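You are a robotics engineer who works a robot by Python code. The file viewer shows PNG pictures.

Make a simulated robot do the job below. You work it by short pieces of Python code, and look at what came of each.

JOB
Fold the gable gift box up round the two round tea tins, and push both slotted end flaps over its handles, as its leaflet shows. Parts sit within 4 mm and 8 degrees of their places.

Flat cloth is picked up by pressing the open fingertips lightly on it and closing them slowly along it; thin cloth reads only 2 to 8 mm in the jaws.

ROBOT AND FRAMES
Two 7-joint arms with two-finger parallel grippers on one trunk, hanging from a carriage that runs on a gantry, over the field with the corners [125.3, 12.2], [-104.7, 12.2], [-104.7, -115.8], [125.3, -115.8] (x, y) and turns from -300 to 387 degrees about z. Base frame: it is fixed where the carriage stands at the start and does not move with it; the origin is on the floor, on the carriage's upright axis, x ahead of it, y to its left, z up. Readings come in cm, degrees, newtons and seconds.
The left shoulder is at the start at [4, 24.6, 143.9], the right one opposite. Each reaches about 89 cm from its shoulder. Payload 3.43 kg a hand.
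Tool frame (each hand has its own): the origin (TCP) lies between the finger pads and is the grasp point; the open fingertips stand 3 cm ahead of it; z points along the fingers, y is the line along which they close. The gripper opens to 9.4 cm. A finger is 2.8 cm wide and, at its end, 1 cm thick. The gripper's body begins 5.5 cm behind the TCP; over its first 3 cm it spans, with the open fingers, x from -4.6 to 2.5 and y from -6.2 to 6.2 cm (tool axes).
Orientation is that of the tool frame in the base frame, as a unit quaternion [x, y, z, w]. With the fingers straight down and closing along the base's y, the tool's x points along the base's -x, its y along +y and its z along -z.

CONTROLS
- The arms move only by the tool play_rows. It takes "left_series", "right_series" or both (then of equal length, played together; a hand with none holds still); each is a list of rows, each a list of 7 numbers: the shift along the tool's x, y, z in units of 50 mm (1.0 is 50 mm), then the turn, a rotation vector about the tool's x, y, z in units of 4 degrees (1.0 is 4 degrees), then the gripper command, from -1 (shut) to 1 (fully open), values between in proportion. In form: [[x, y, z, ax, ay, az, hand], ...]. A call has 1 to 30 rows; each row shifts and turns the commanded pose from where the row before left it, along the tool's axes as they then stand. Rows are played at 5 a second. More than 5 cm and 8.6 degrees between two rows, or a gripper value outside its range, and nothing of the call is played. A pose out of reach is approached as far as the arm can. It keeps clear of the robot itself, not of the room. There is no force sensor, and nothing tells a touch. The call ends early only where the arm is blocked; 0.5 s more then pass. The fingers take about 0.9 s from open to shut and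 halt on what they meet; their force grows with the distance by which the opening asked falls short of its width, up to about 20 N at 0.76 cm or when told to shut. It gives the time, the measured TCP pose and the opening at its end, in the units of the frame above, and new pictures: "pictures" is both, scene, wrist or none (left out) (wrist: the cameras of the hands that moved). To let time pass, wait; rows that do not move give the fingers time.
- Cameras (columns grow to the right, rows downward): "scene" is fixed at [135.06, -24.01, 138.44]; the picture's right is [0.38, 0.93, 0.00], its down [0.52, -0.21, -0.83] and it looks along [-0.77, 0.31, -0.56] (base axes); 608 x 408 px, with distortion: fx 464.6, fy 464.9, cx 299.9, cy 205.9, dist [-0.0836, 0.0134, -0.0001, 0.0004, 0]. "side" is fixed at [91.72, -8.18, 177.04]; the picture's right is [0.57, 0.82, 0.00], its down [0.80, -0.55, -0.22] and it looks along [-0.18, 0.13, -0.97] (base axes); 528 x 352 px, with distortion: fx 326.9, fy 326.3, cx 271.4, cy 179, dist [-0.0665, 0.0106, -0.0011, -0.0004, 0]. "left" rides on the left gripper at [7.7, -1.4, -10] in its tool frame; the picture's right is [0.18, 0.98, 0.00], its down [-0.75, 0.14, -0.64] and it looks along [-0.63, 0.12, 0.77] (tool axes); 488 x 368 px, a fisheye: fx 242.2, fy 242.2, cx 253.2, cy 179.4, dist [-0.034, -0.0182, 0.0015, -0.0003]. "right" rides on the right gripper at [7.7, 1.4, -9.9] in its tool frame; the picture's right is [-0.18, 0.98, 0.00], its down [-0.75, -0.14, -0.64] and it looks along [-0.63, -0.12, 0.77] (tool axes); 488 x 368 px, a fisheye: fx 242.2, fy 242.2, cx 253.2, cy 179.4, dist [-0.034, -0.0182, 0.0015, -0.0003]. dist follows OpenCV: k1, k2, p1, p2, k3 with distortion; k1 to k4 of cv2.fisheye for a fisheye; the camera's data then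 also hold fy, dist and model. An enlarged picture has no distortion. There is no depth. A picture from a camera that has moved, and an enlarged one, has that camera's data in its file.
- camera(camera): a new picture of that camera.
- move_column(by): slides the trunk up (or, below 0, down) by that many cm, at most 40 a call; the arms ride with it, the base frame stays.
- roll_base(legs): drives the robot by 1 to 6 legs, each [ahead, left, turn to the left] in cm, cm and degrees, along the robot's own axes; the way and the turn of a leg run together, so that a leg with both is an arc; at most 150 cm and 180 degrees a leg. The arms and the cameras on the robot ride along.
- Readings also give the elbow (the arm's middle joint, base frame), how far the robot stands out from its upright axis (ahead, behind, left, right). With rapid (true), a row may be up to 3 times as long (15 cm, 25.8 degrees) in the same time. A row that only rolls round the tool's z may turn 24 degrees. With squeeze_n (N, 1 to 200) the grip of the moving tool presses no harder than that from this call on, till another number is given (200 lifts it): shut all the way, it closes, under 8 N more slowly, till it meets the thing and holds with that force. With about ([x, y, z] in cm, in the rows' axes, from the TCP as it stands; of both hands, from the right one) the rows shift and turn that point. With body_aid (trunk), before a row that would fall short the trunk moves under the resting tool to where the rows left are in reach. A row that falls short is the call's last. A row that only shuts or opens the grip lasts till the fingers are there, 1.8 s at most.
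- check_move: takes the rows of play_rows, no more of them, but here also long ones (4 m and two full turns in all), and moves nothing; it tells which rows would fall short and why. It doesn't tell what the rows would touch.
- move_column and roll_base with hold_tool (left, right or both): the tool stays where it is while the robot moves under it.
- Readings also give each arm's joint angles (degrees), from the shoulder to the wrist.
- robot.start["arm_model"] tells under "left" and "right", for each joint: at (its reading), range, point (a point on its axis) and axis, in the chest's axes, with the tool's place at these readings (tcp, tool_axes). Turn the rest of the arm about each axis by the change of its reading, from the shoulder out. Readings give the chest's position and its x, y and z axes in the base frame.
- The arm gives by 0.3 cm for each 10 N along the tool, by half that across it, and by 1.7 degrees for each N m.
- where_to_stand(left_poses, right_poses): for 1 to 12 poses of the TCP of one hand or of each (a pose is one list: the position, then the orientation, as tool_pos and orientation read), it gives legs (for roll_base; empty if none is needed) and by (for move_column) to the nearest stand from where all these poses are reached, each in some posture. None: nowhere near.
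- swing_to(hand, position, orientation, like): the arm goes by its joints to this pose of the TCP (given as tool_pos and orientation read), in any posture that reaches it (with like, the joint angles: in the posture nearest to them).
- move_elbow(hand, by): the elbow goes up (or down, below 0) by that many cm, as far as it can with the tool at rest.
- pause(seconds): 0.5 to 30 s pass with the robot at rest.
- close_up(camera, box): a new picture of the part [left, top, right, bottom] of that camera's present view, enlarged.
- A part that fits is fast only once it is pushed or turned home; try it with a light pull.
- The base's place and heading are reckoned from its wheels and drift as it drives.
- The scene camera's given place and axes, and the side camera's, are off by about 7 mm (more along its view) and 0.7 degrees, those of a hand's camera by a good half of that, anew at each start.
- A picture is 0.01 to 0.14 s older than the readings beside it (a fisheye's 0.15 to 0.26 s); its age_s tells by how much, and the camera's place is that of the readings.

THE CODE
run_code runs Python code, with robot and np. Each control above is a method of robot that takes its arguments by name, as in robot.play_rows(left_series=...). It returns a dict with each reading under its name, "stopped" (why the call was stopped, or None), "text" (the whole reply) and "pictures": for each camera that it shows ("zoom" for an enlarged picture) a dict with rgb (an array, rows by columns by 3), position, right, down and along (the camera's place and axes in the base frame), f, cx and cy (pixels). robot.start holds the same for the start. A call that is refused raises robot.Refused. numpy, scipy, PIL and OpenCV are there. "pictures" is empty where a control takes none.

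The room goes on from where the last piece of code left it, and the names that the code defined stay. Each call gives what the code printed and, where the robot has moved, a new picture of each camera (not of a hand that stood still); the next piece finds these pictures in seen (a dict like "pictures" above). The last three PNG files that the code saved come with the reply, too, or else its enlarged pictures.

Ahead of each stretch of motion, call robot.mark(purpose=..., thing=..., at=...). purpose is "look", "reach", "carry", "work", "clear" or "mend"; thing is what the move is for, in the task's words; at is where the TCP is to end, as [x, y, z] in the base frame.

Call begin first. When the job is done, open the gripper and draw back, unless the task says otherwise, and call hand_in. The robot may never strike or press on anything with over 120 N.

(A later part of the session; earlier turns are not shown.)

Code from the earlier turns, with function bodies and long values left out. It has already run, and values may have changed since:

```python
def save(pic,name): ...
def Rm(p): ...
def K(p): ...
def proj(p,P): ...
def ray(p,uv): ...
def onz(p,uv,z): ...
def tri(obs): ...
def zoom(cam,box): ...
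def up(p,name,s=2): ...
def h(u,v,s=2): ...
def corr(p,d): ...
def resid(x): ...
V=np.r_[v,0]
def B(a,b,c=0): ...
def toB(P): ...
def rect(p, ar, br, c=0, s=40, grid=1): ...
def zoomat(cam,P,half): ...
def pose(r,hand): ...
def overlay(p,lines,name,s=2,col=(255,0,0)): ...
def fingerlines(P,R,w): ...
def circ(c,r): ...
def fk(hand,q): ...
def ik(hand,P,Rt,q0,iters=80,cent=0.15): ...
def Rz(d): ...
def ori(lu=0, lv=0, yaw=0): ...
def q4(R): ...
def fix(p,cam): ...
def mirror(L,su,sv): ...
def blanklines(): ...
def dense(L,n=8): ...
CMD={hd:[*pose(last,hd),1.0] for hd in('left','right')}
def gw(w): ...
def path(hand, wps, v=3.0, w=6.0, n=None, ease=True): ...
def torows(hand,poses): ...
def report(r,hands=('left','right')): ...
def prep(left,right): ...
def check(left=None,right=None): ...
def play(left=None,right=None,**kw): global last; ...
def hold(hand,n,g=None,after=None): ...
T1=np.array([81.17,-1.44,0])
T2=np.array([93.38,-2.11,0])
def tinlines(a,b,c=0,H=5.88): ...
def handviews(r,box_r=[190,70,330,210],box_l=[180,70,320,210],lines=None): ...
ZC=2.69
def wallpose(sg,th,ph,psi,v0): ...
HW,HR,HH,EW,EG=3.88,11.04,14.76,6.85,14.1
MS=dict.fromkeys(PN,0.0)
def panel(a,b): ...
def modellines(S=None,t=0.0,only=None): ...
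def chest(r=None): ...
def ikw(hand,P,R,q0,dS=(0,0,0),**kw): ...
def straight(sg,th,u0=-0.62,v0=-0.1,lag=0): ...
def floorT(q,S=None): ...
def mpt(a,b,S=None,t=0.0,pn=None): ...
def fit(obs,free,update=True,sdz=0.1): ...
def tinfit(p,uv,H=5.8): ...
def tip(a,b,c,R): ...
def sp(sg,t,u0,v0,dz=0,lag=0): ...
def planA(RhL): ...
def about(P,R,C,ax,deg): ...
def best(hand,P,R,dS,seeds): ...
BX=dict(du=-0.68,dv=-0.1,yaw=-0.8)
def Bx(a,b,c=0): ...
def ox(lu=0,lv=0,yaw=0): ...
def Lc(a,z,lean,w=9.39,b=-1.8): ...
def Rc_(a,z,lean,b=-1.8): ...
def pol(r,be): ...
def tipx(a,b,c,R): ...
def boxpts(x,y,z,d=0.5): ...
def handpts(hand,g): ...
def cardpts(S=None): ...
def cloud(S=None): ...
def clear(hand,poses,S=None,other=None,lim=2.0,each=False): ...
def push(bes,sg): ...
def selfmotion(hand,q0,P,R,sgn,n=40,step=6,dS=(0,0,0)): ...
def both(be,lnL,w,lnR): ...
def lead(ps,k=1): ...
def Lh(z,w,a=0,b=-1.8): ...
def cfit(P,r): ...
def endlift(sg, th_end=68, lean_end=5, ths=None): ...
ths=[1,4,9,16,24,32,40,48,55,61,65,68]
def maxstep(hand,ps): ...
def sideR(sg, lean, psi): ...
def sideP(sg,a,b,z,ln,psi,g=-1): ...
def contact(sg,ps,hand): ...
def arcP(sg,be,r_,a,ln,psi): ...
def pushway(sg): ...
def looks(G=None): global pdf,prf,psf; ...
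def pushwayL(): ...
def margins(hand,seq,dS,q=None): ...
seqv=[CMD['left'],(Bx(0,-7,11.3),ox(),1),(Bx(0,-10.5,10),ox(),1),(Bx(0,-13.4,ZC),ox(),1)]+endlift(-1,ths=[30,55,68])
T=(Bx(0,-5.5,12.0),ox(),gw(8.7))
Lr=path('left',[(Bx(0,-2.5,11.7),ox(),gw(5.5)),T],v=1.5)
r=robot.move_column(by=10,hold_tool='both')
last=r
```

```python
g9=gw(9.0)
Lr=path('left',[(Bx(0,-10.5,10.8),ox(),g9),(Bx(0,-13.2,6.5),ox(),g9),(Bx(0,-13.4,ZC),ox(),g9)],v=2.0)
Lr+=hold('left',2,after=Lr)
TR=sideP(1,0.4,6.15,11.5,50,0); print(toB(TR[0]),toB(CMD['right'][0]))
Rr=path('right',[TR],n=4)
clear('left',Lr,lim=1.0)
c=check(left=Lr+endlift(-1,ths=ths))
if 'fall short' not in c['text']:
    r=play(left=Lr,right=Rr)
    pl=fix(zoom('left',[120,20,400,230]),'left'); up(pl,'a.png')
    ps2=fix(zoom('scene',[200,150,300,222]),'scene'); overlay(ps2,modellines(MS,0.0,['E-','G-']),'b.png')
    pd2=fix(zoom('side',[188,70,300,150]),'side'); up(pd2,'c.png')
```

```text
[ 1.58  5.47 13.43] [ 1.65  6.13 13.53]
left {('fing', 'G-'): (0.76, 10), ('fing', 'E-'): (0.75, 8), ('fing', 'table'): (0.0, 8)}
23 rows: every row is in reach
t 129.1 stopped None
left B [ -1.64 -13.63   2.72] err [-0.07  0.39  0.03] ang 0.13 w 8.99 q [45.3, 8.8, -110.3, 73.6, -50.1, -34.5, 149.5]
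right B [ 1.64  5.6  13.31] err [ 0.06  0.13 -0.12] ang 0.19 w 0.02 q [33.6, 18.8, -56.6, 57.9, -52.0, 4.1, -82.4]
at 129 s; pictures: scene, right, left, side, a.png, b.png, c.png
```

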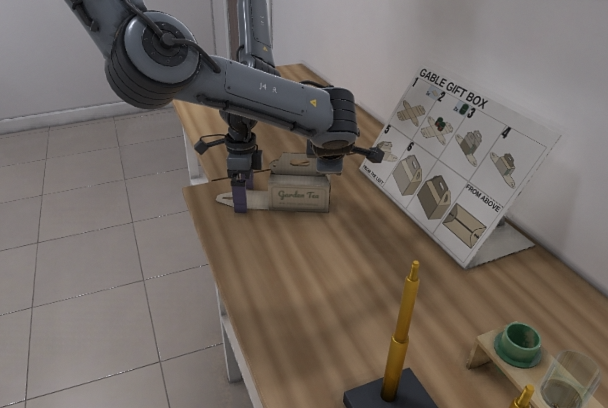

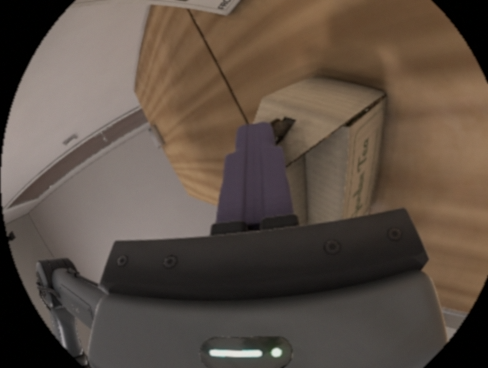

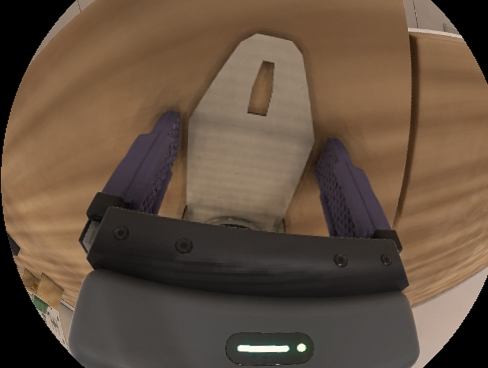

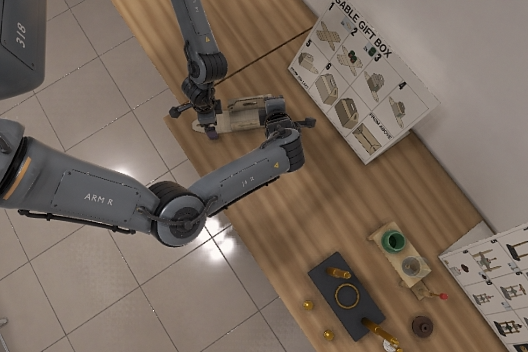

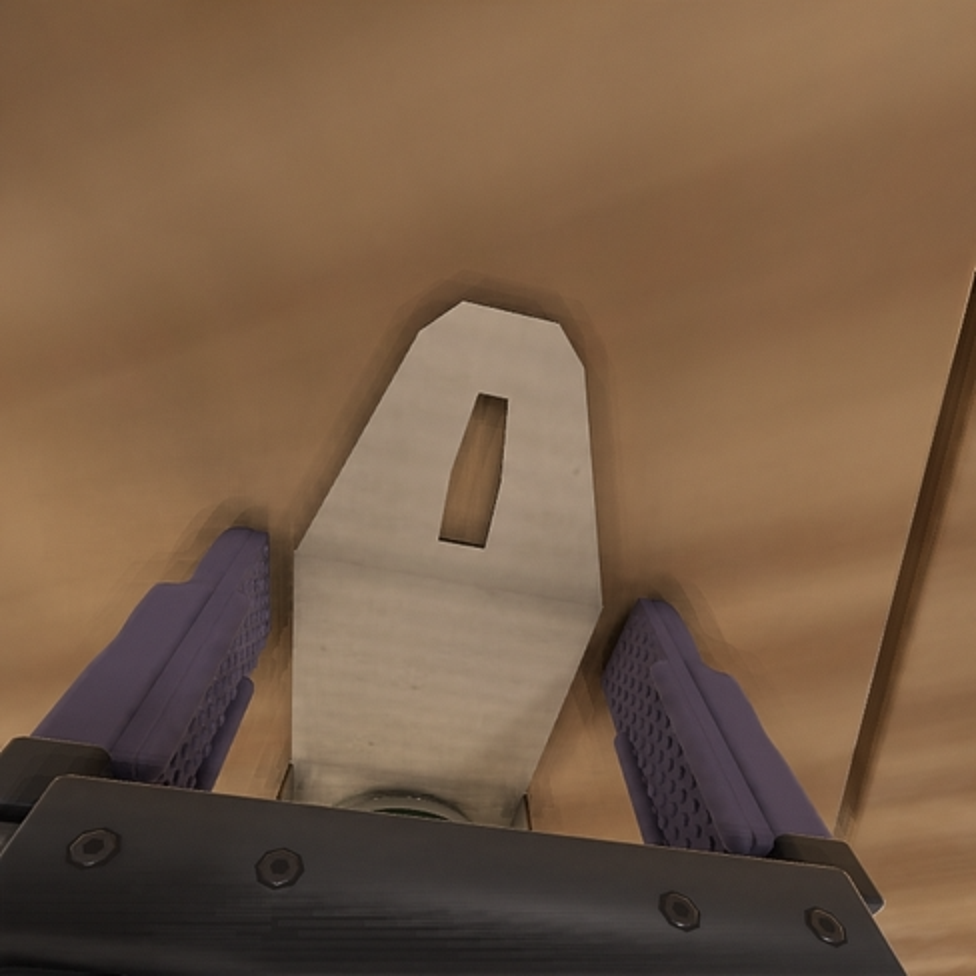

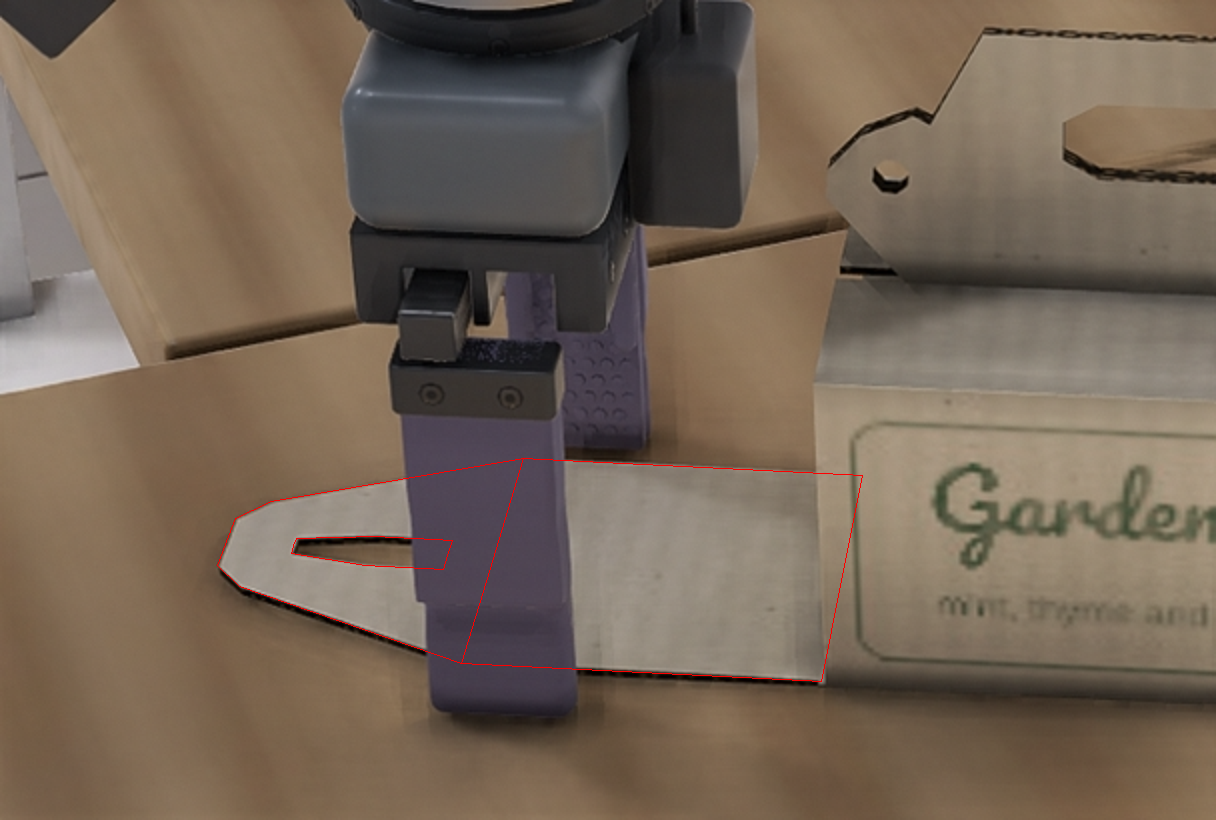

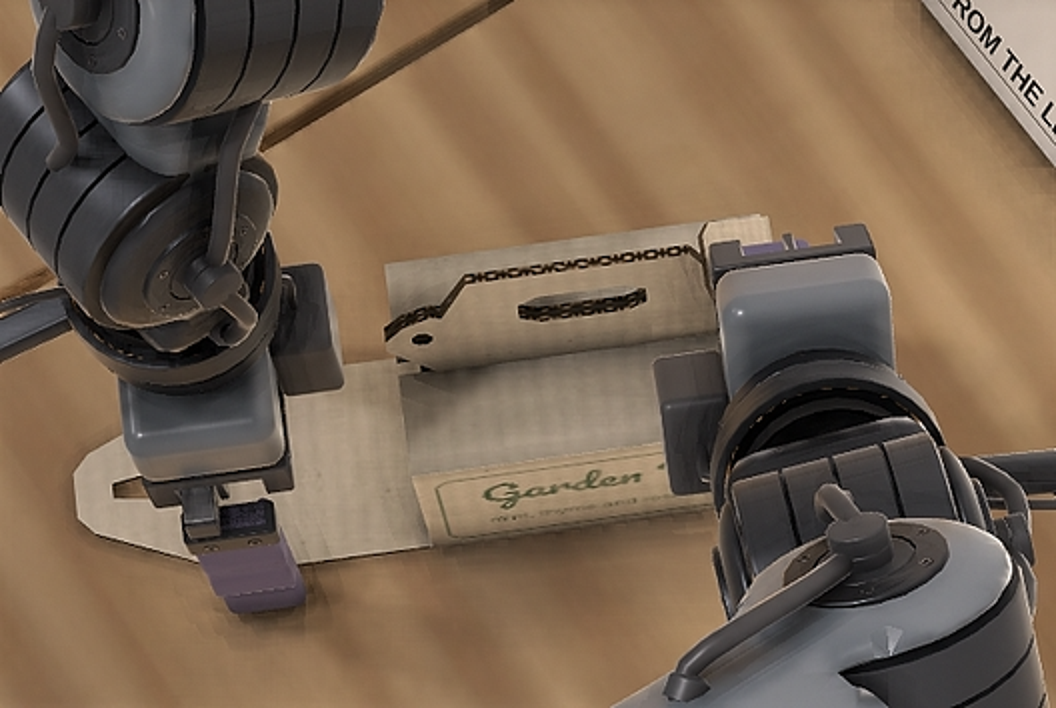

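```python
off=-0.2*V
P,R,g=CMD['left']
lift=[(P_+off,R_,g_) for P_,R_,g_ in endlift(-1,ths=ths)]
robot.mark(purpose='work',thing='near end wall, folding it up',at=[float(x) for x in lift[-1][0]])
r=play(left=[(P+off,R,-1)]*5,squeeze_n=7)
if 7.3<r['left_gripper_width']<7.8:
    r=play(left=lift,squeeze_n=7)
ps2=fix(zoom('scene',[215,130,345,222]),'scene'); up(ps2,'b.png')
pd2=fix(zoom('side',[188,70,300,150]),'side'); up(pd2,'c.png')
pl=fix(zoom('left',[120,20,400,230]),'left'); up(pl,'a.png')
```

```text
t 130.5 stopped None
left B [ -1.64 -14.18   2.63] err [-0.07  0.04 -0.06] ang 0.15 w 7.67 q [45.1, 8.9, -110.3, 74.1, -50.0, -35.0, 149.7]
t 133.2 stopped None
left B [ -1.44 -10.13   8.89] err [ 0.04  0.07 -0.03] ang 0.26 w 7.67 q [51.6, 12.1, -107.5, 84.7, -57.1, -39.3, 156.4]
at 133 s; pictures: scene, left, side, b.png, c.png, a.png
```

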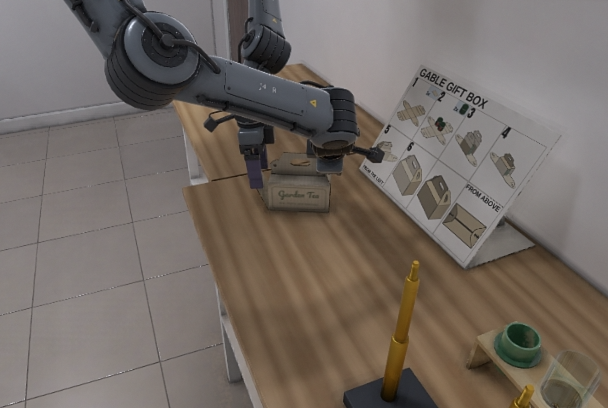

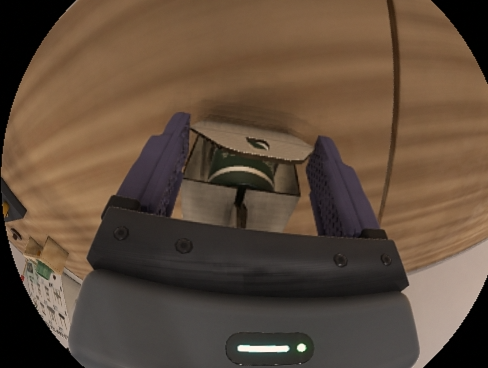

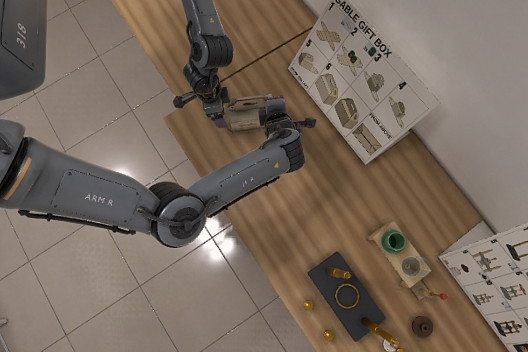

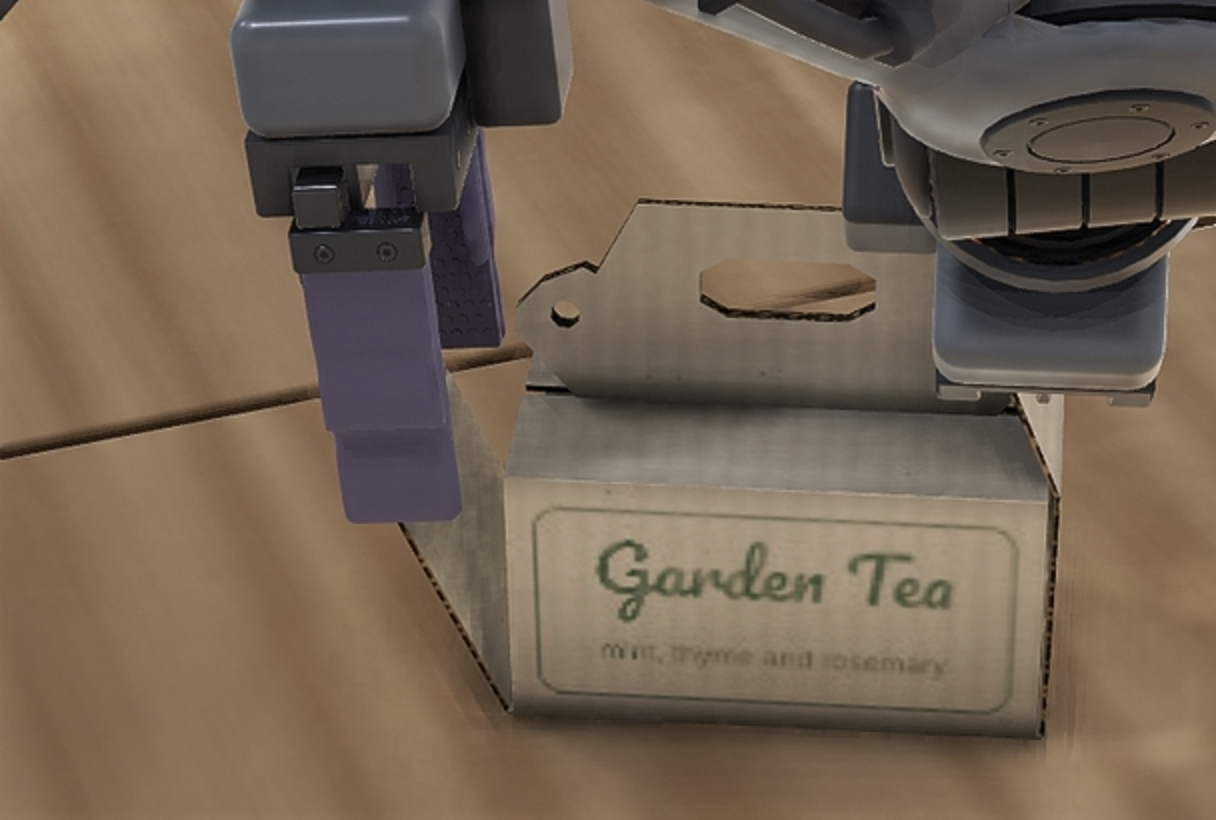

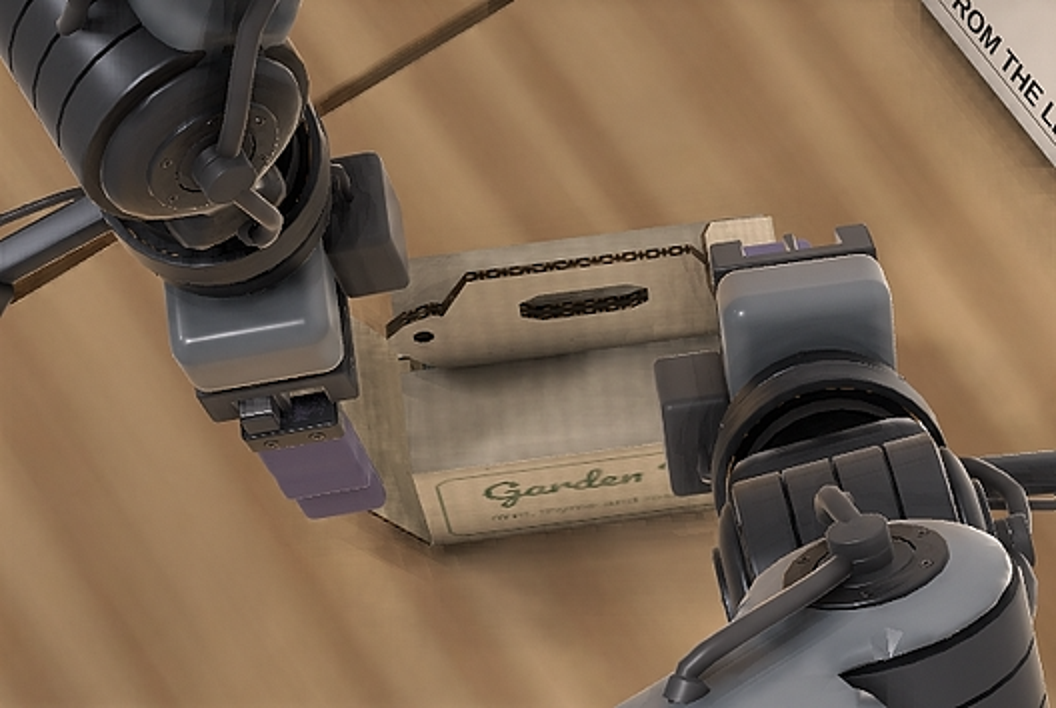

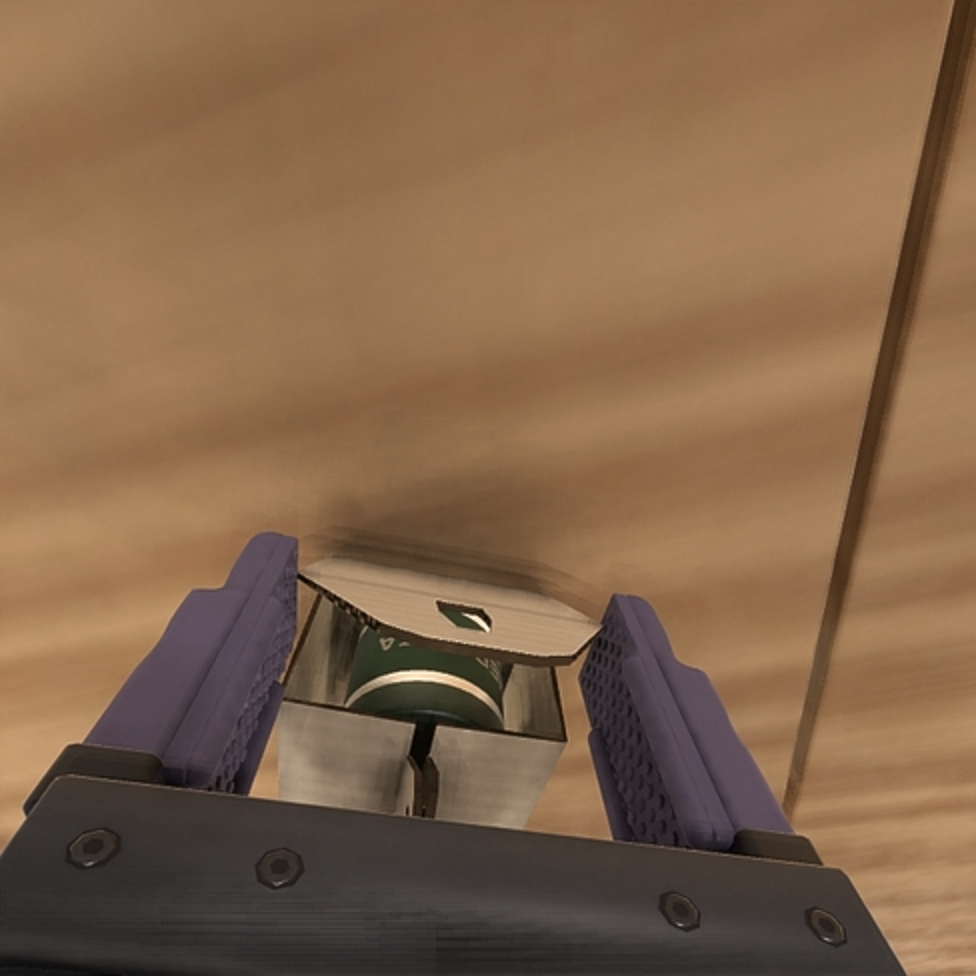

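```python
plz=fix(zoom('left',[185,120,315,230]),'left')
MS['E-']=65; MS['G-']=1
tl=[circ(floorT([0,-3.2,z],MS),rr) for z,rr in((0.1,2.85),(5.9,2.93))]
overlay(plz,modellines(MS,0.08,['W+','W-','R+','R-','E-','G-'])+tl,'a.png')
up(plz,'b.png')
overlay(ps2,modellines(MS,0.16,['W+','R+','H+','E+','G+','E-','G-']),'c.png')
print(T1,T2)
```

```text
[81.17 -1.44  0.  ] [93.38 -2.11  0.  ]
at 133 s; pictures: a.png, b.png, c.png
```

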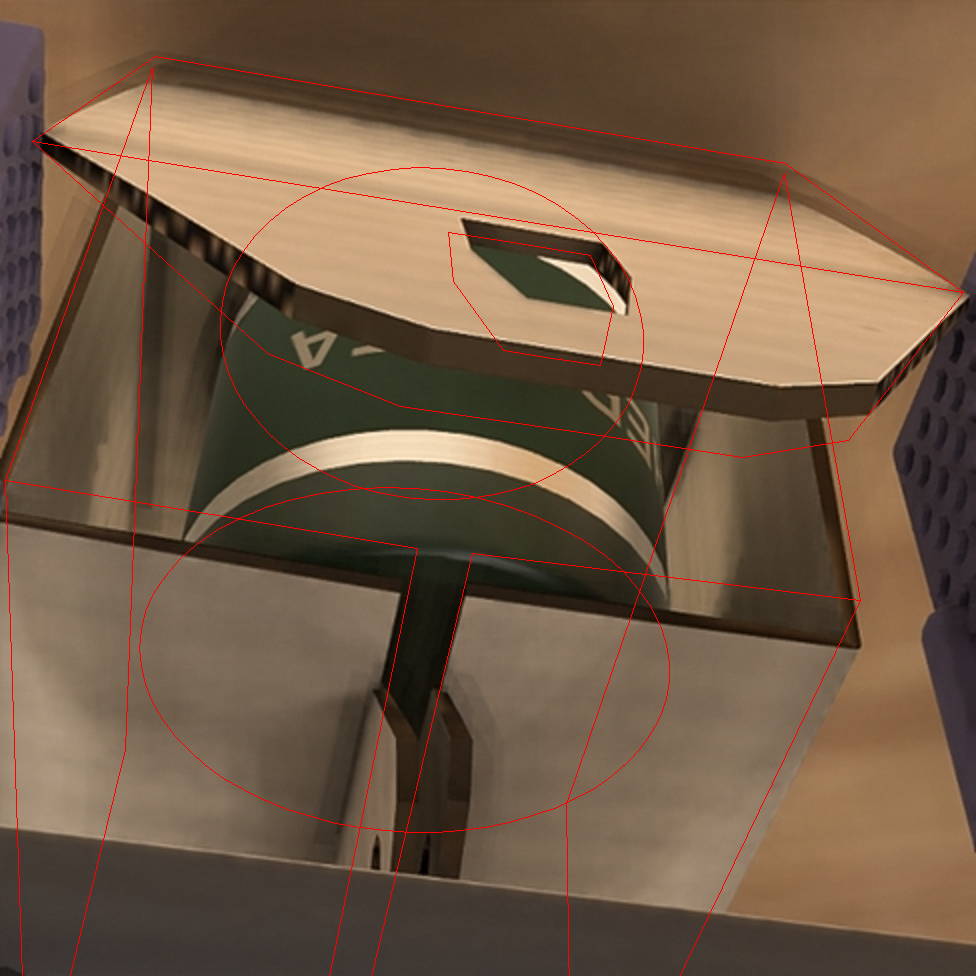

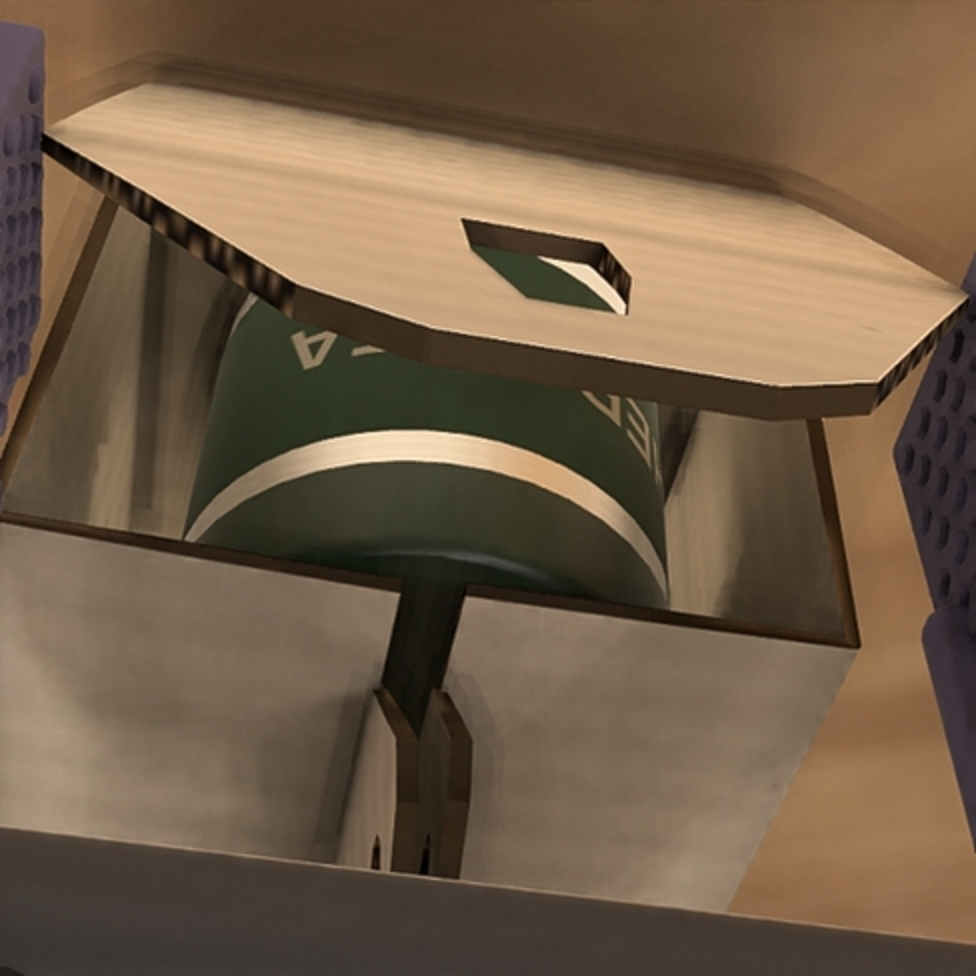

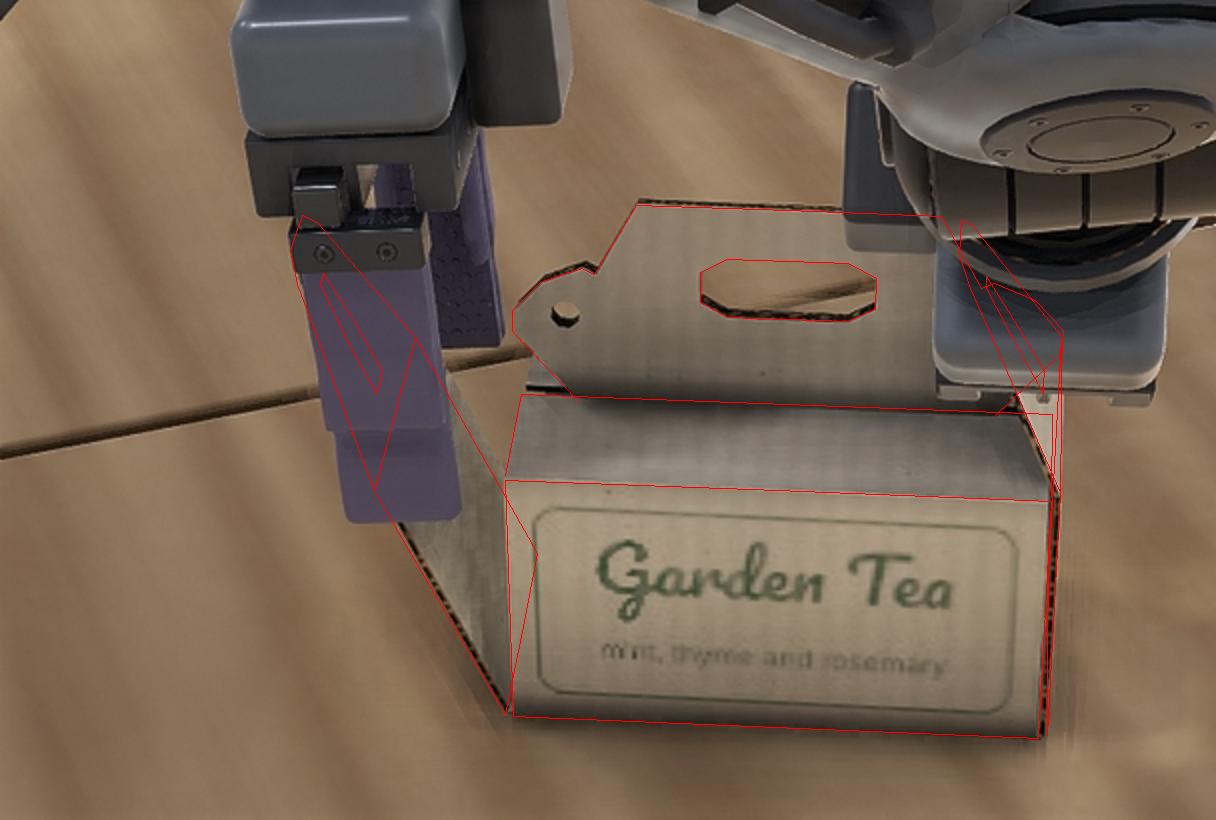

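```python
P,R,g=CMD['left']
robot.mark(purpose='clear',thing='near end wall',at=[float(x) for x in P])
r=play(left=[(P,R,gw(9.0))]*2,squeeze_n=200)
ps2=fix(zoom('scene',[215,130,345,222]),'scene'); up(ps2,'b.png')
pd2=fix(zoom('side',[188,70,300,150]),'side'); up(pd2,'c.png')
plz=fix(zoom('left',[170,30,340,200]),'left'); up(plz,'a.png')
```

```text
t 134.1 stopped None
left B [ -1.63 -10.06   8.78] err [-0.16  0.13 -0.14] ang 0.26 w 9.08 q [51.7, 12.1, -107.5, 84.5, -56.9, -39.3, 156.2]
at 134 s; pictures: scene, left, side, b.png, c.png, a.png
```

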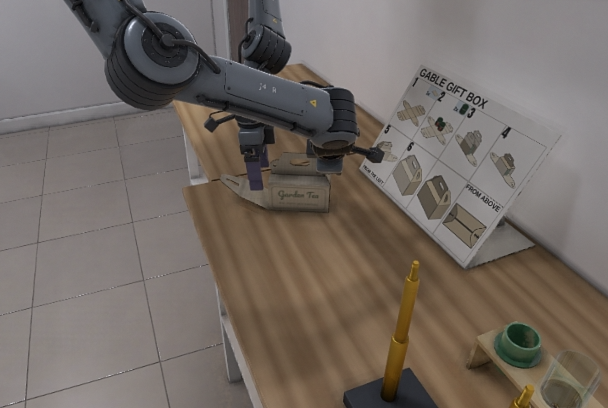

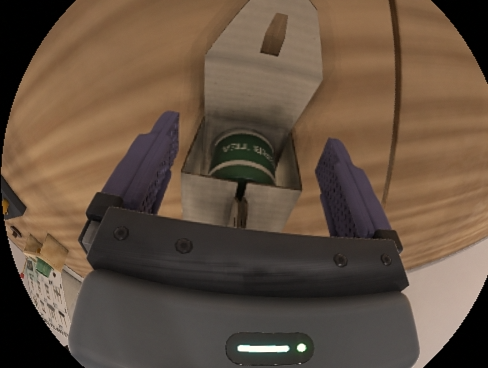

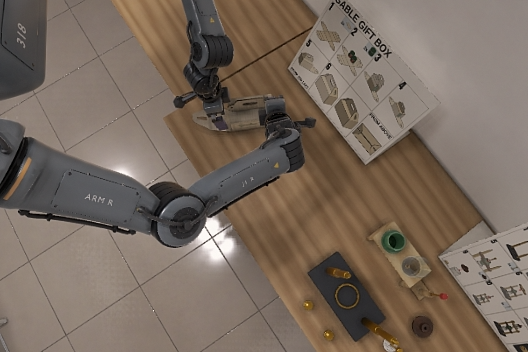

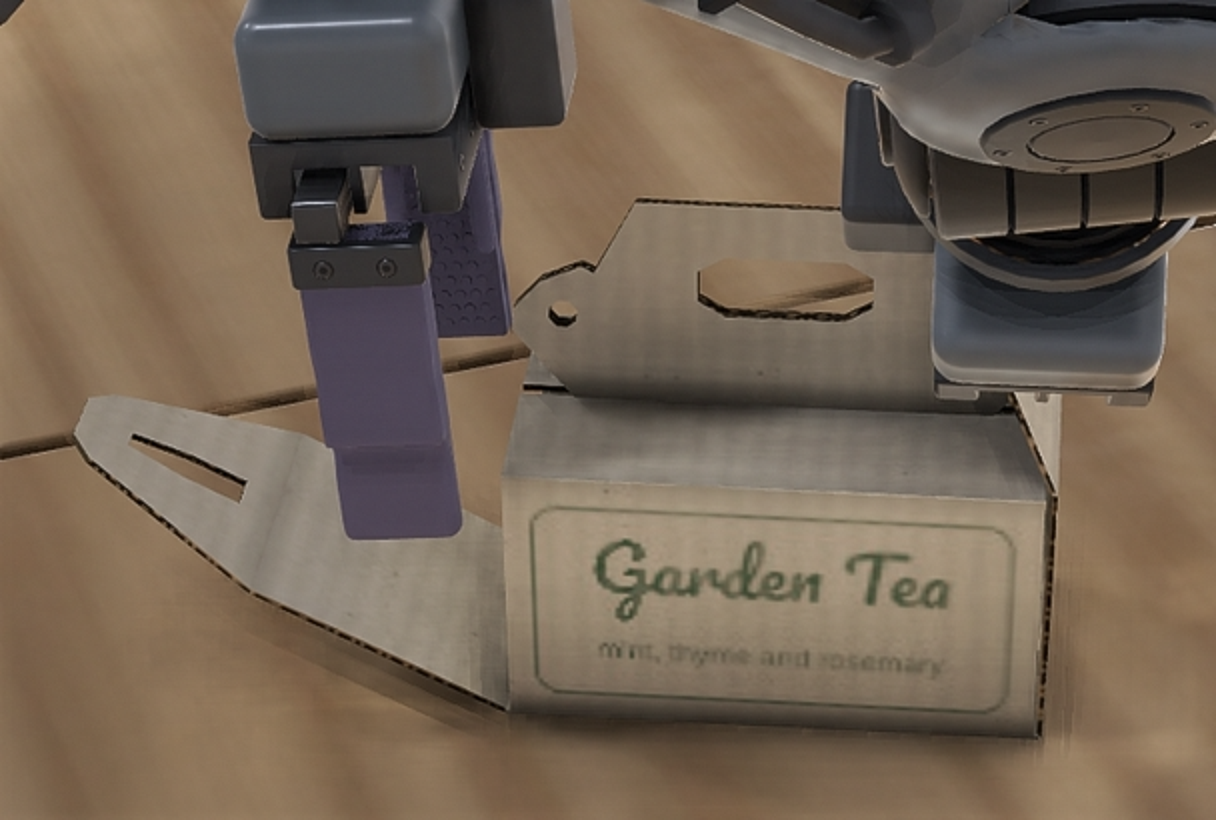

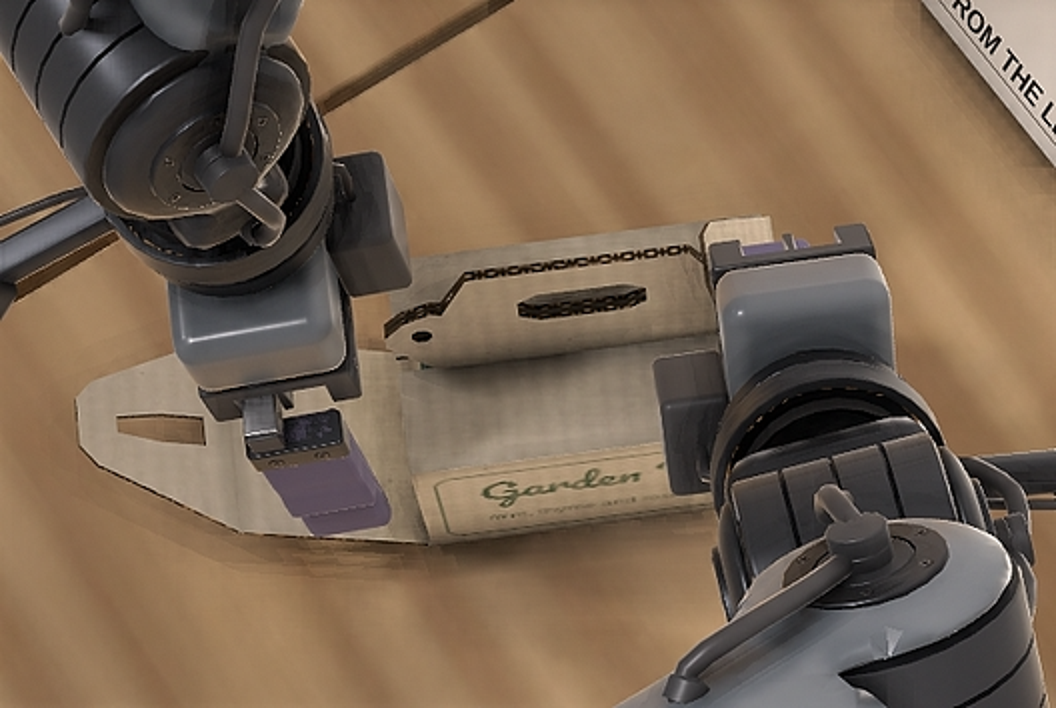

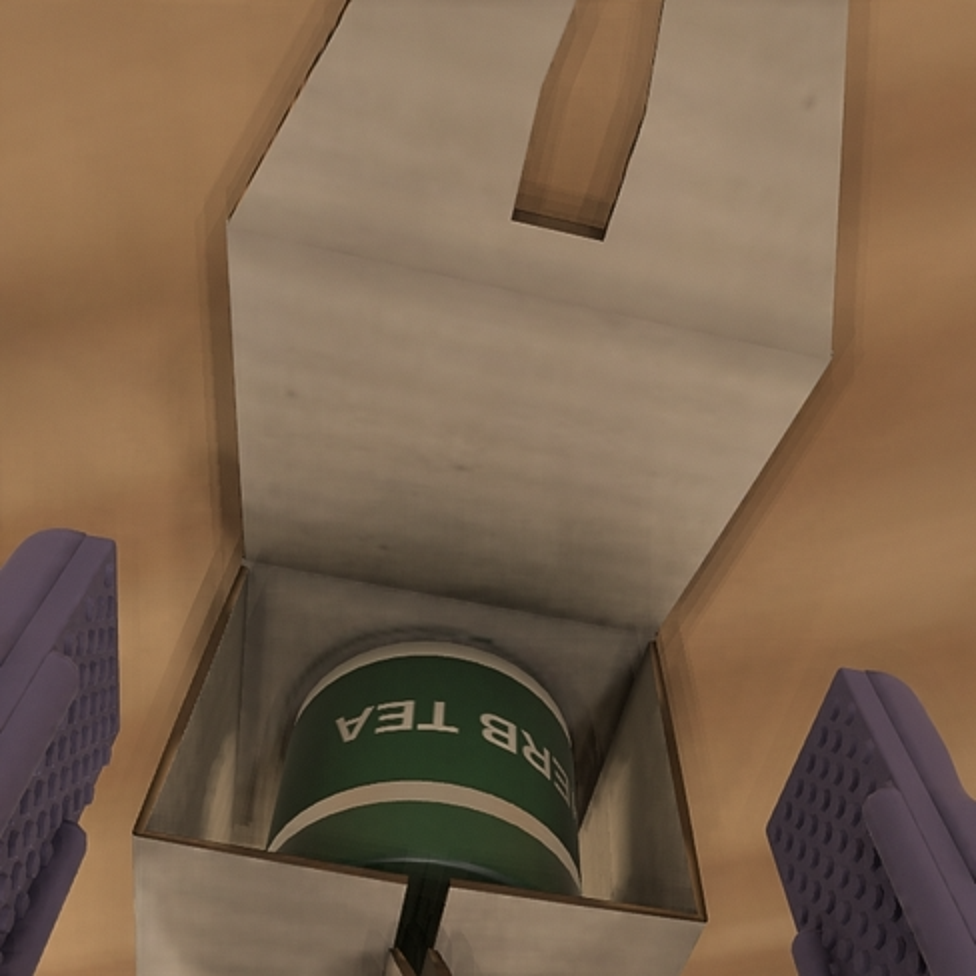

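```python
obs=[(ps2,(253,592),(3.85,-14.1,0,'E-')),(ps2,(90,398),(-0.9,-19.65,0,'G-')),(ps2,(75,434),(0.9,-19.65,0,'G-')),(ps2,(503,477),(HR,-6.7,0.16,'W+')),(ps2,(1036,736),(HW,6.7,0.16,'W+')),(ps2,(508,710),(HW,-6.7,0.16,'W+')),
(pd2,(240,532),(3.85,-14.1,0,'E-')),(pd2,(76,397),(-0.9,-19.65,0,'G-')),(pd2,(78,452),(0.9,-19.65,0,'G-')),(pd2,(429,544),(HW,-6.7,0.16,'W+')),(pd2,(768,216),(-3.85,14.1,0.16,'E+')),
(plz,(228,221),(3.85,-14.1,0,'E-')),(plz,(832,356),(-3.85,-14.1,0,'E-'))]
MS['E-']=25
fit(obs,['du','dv','yaw','E-','G-'])
BX.update(du=round(MS['du'],2),dv=round(MS['dv'],2),yaw=round(MS['yaw'],2))
pw=pushway(-1)
contact(-1,pw,'left')
wps=[sideP(-1,2.5,11.3,6.8,12,-4,gw(5)),sideP(-1,6.2,15.0,5.0,32,-14,-1),sideP(-1,5.3,18.2,1.8,51,-23,-1),arcP(-1,15.5,10.6,1.1,55,-25)]
Lr=path('left',wps,v=2.0,w=6.0); print(len(Lr),maxstep('left',Lr))
clear('left',Lr,lim=1.5)
check(left=Lr+pw)
print(margins('left',Lr[::2]+pw[::2],(0,0,0)))
```

```text
{'du': (-1.36, 0.04), 'dv': (-0.67, 0.03), 'yaw': (-1.96, 0.21), 'E-': (25.84, 0.53), 'G-': (2.86, 1.22)}
res [0.17 0.1  0.09 0.03 0.06 0.09 0.08 0.08 0.22 0.19 0.07 0.1  0.08]
[ -3.09 -18.98   1.29] (np.float64(26.1), np.float64(30.5), 'G-', array([ -2.25, -17.29]))
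[ -2.87 -18.54   2.2 ] (np.float64(32.5), np.float64(38.0), 'G-', array([ -2.25, -17.55]))
[ -2.75 -17.88   3.51] (np.float64(38.5), np.float64(45.0), 'G-', array([ -2.  , -17.82]))
[ -2.62 -17.05   4.71] (np.float64(45.7), np.float64(53.5), 'G-', array([ -2.  , -18.08]))
[ -2.49 -16.12   5.85] (np.float64(51.3), np.float64(60.0), 'G-', array([ -1.75, -18.34]))
[ -2.35 -15.09   6.95] (np.float64(57.3), np.float64(67.0), 'G-', array([ -1.5, -18.6]))
[ -2.21 -13.94   7.99] (np.float64(63.2), np.float64(74.0), 'G-', array([ -1.5 , -19.13]))
[ -2.18 -12.83   8.91] (np.float64(67.9), np.float64(79.5), 'G-', array([ -1.75, -18.86]))
[ -2.14 -11.8    9.74] (np.float64(72.2), np.float64(84.5), 'G-', array([ -1.75, -18.6 ]))
[ -2.12 -11.05  10.31] (np.float64(75.6), np.float64(88.5), 'G-', array([ -1.75, -18.6 ]))
15 (np.float64(1.8834235189807471), np.float64(5.839167743411577))
left {('fing', 'W+'): (1.48, 0), ('fing', 'table'): (0.38, 14), ('fing', 'G-'): (0.31, 14)}
25 rows: every row is in reach
([26.0, 25.0, 23.0, 29.0, 32.0, 33.0, 33.0, 34.0, 34.0, 34.0, 36.0, 38.0, 40.0], array([ 15.,  36., -60.,  88., -44.,  -0.,  98.]))
at 134 s; pictures: scene, side
```

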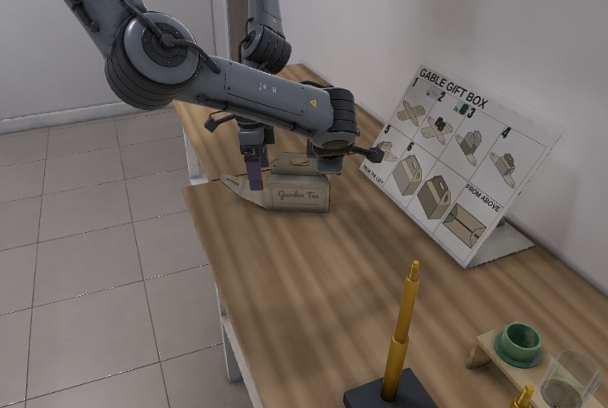

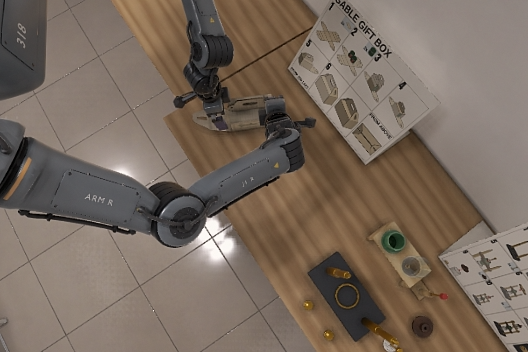

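```python
wps=[sideP(-1,2.5,11.3,6.9,12,-4,gw(2)),sideP(-1,6.3,15.0,5.1,32,-14,-1),sideP(-1,5.3,18.2,2.0,51,-23,-1),arcP(-1,17.0,10.6,1.2,55,-25)]
Lr=path('left',wps,v=2.0,w=6.0)
clear('left',Lr,lim=1.2); clear('left',[(P,R,Lr[max(i-4,0)][2]) for i,(P,R,g) in enumerate(Lr)],lim=1.2)
robot.mark(purpose='reach',thing='near slotted end flap, from below',at=[float(x) for x in Lr[-1][0]])
r=play(left=Lr)
if not r['stopped']:
    robot.mark(purpose='work',thing='near end wall and slotted flap, pushing them up',at=[float(x) for x in pw[-1][0]])
    r=play(left=pw[1:]+[pw[-1]])
report(r,['right'])
ps2=fix(zoom('scene',[235,130,345,222]),'scene'); up(ps2,'b.png')
pd2=fix(zoom('side',[205,80,290,140]),'side'); up(pd2,'c.png')
plz=fix(zoom('left',[140,60,380,260]),'left'); up(plz,'a.png')
```

```text
left {('fing', 'table'): (0.65, 14), ('fing', 'G-'): (0.19, 14)}
left {('fing', 'table'): (0.65, 14), ('fing', 'G-'): (0.19, 14)}
t 137.4 stopped None
left B [ -5.29 -17.79   2.78] err [ 0.08  0.1  -0.14] ang 0.19 w 0.02 q [40.7, 25.8, -114.1, 65.7, -19.8, 31.1, 101.7]
t 139.8 stopped None
left B [ -4.55 -10.73  12.29] err [-0.14  0.21  0.05] ang 0.2 w 0.02 q [42.8, 41.0, -103.1, 92.7, -14.7, 6.6, 120.1]
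t 139.8 stopped None
right B [ 1.64  5.6  13.32] err [ 0.06  0.13 -0.11] ang 0.19 w 0.02 q [33.6, 18.8, -56.6, 57.9, -52.0, 4.1, -82.4]
at 140 s; pictures: scene, left, side, b.png, c.png, a.png
```

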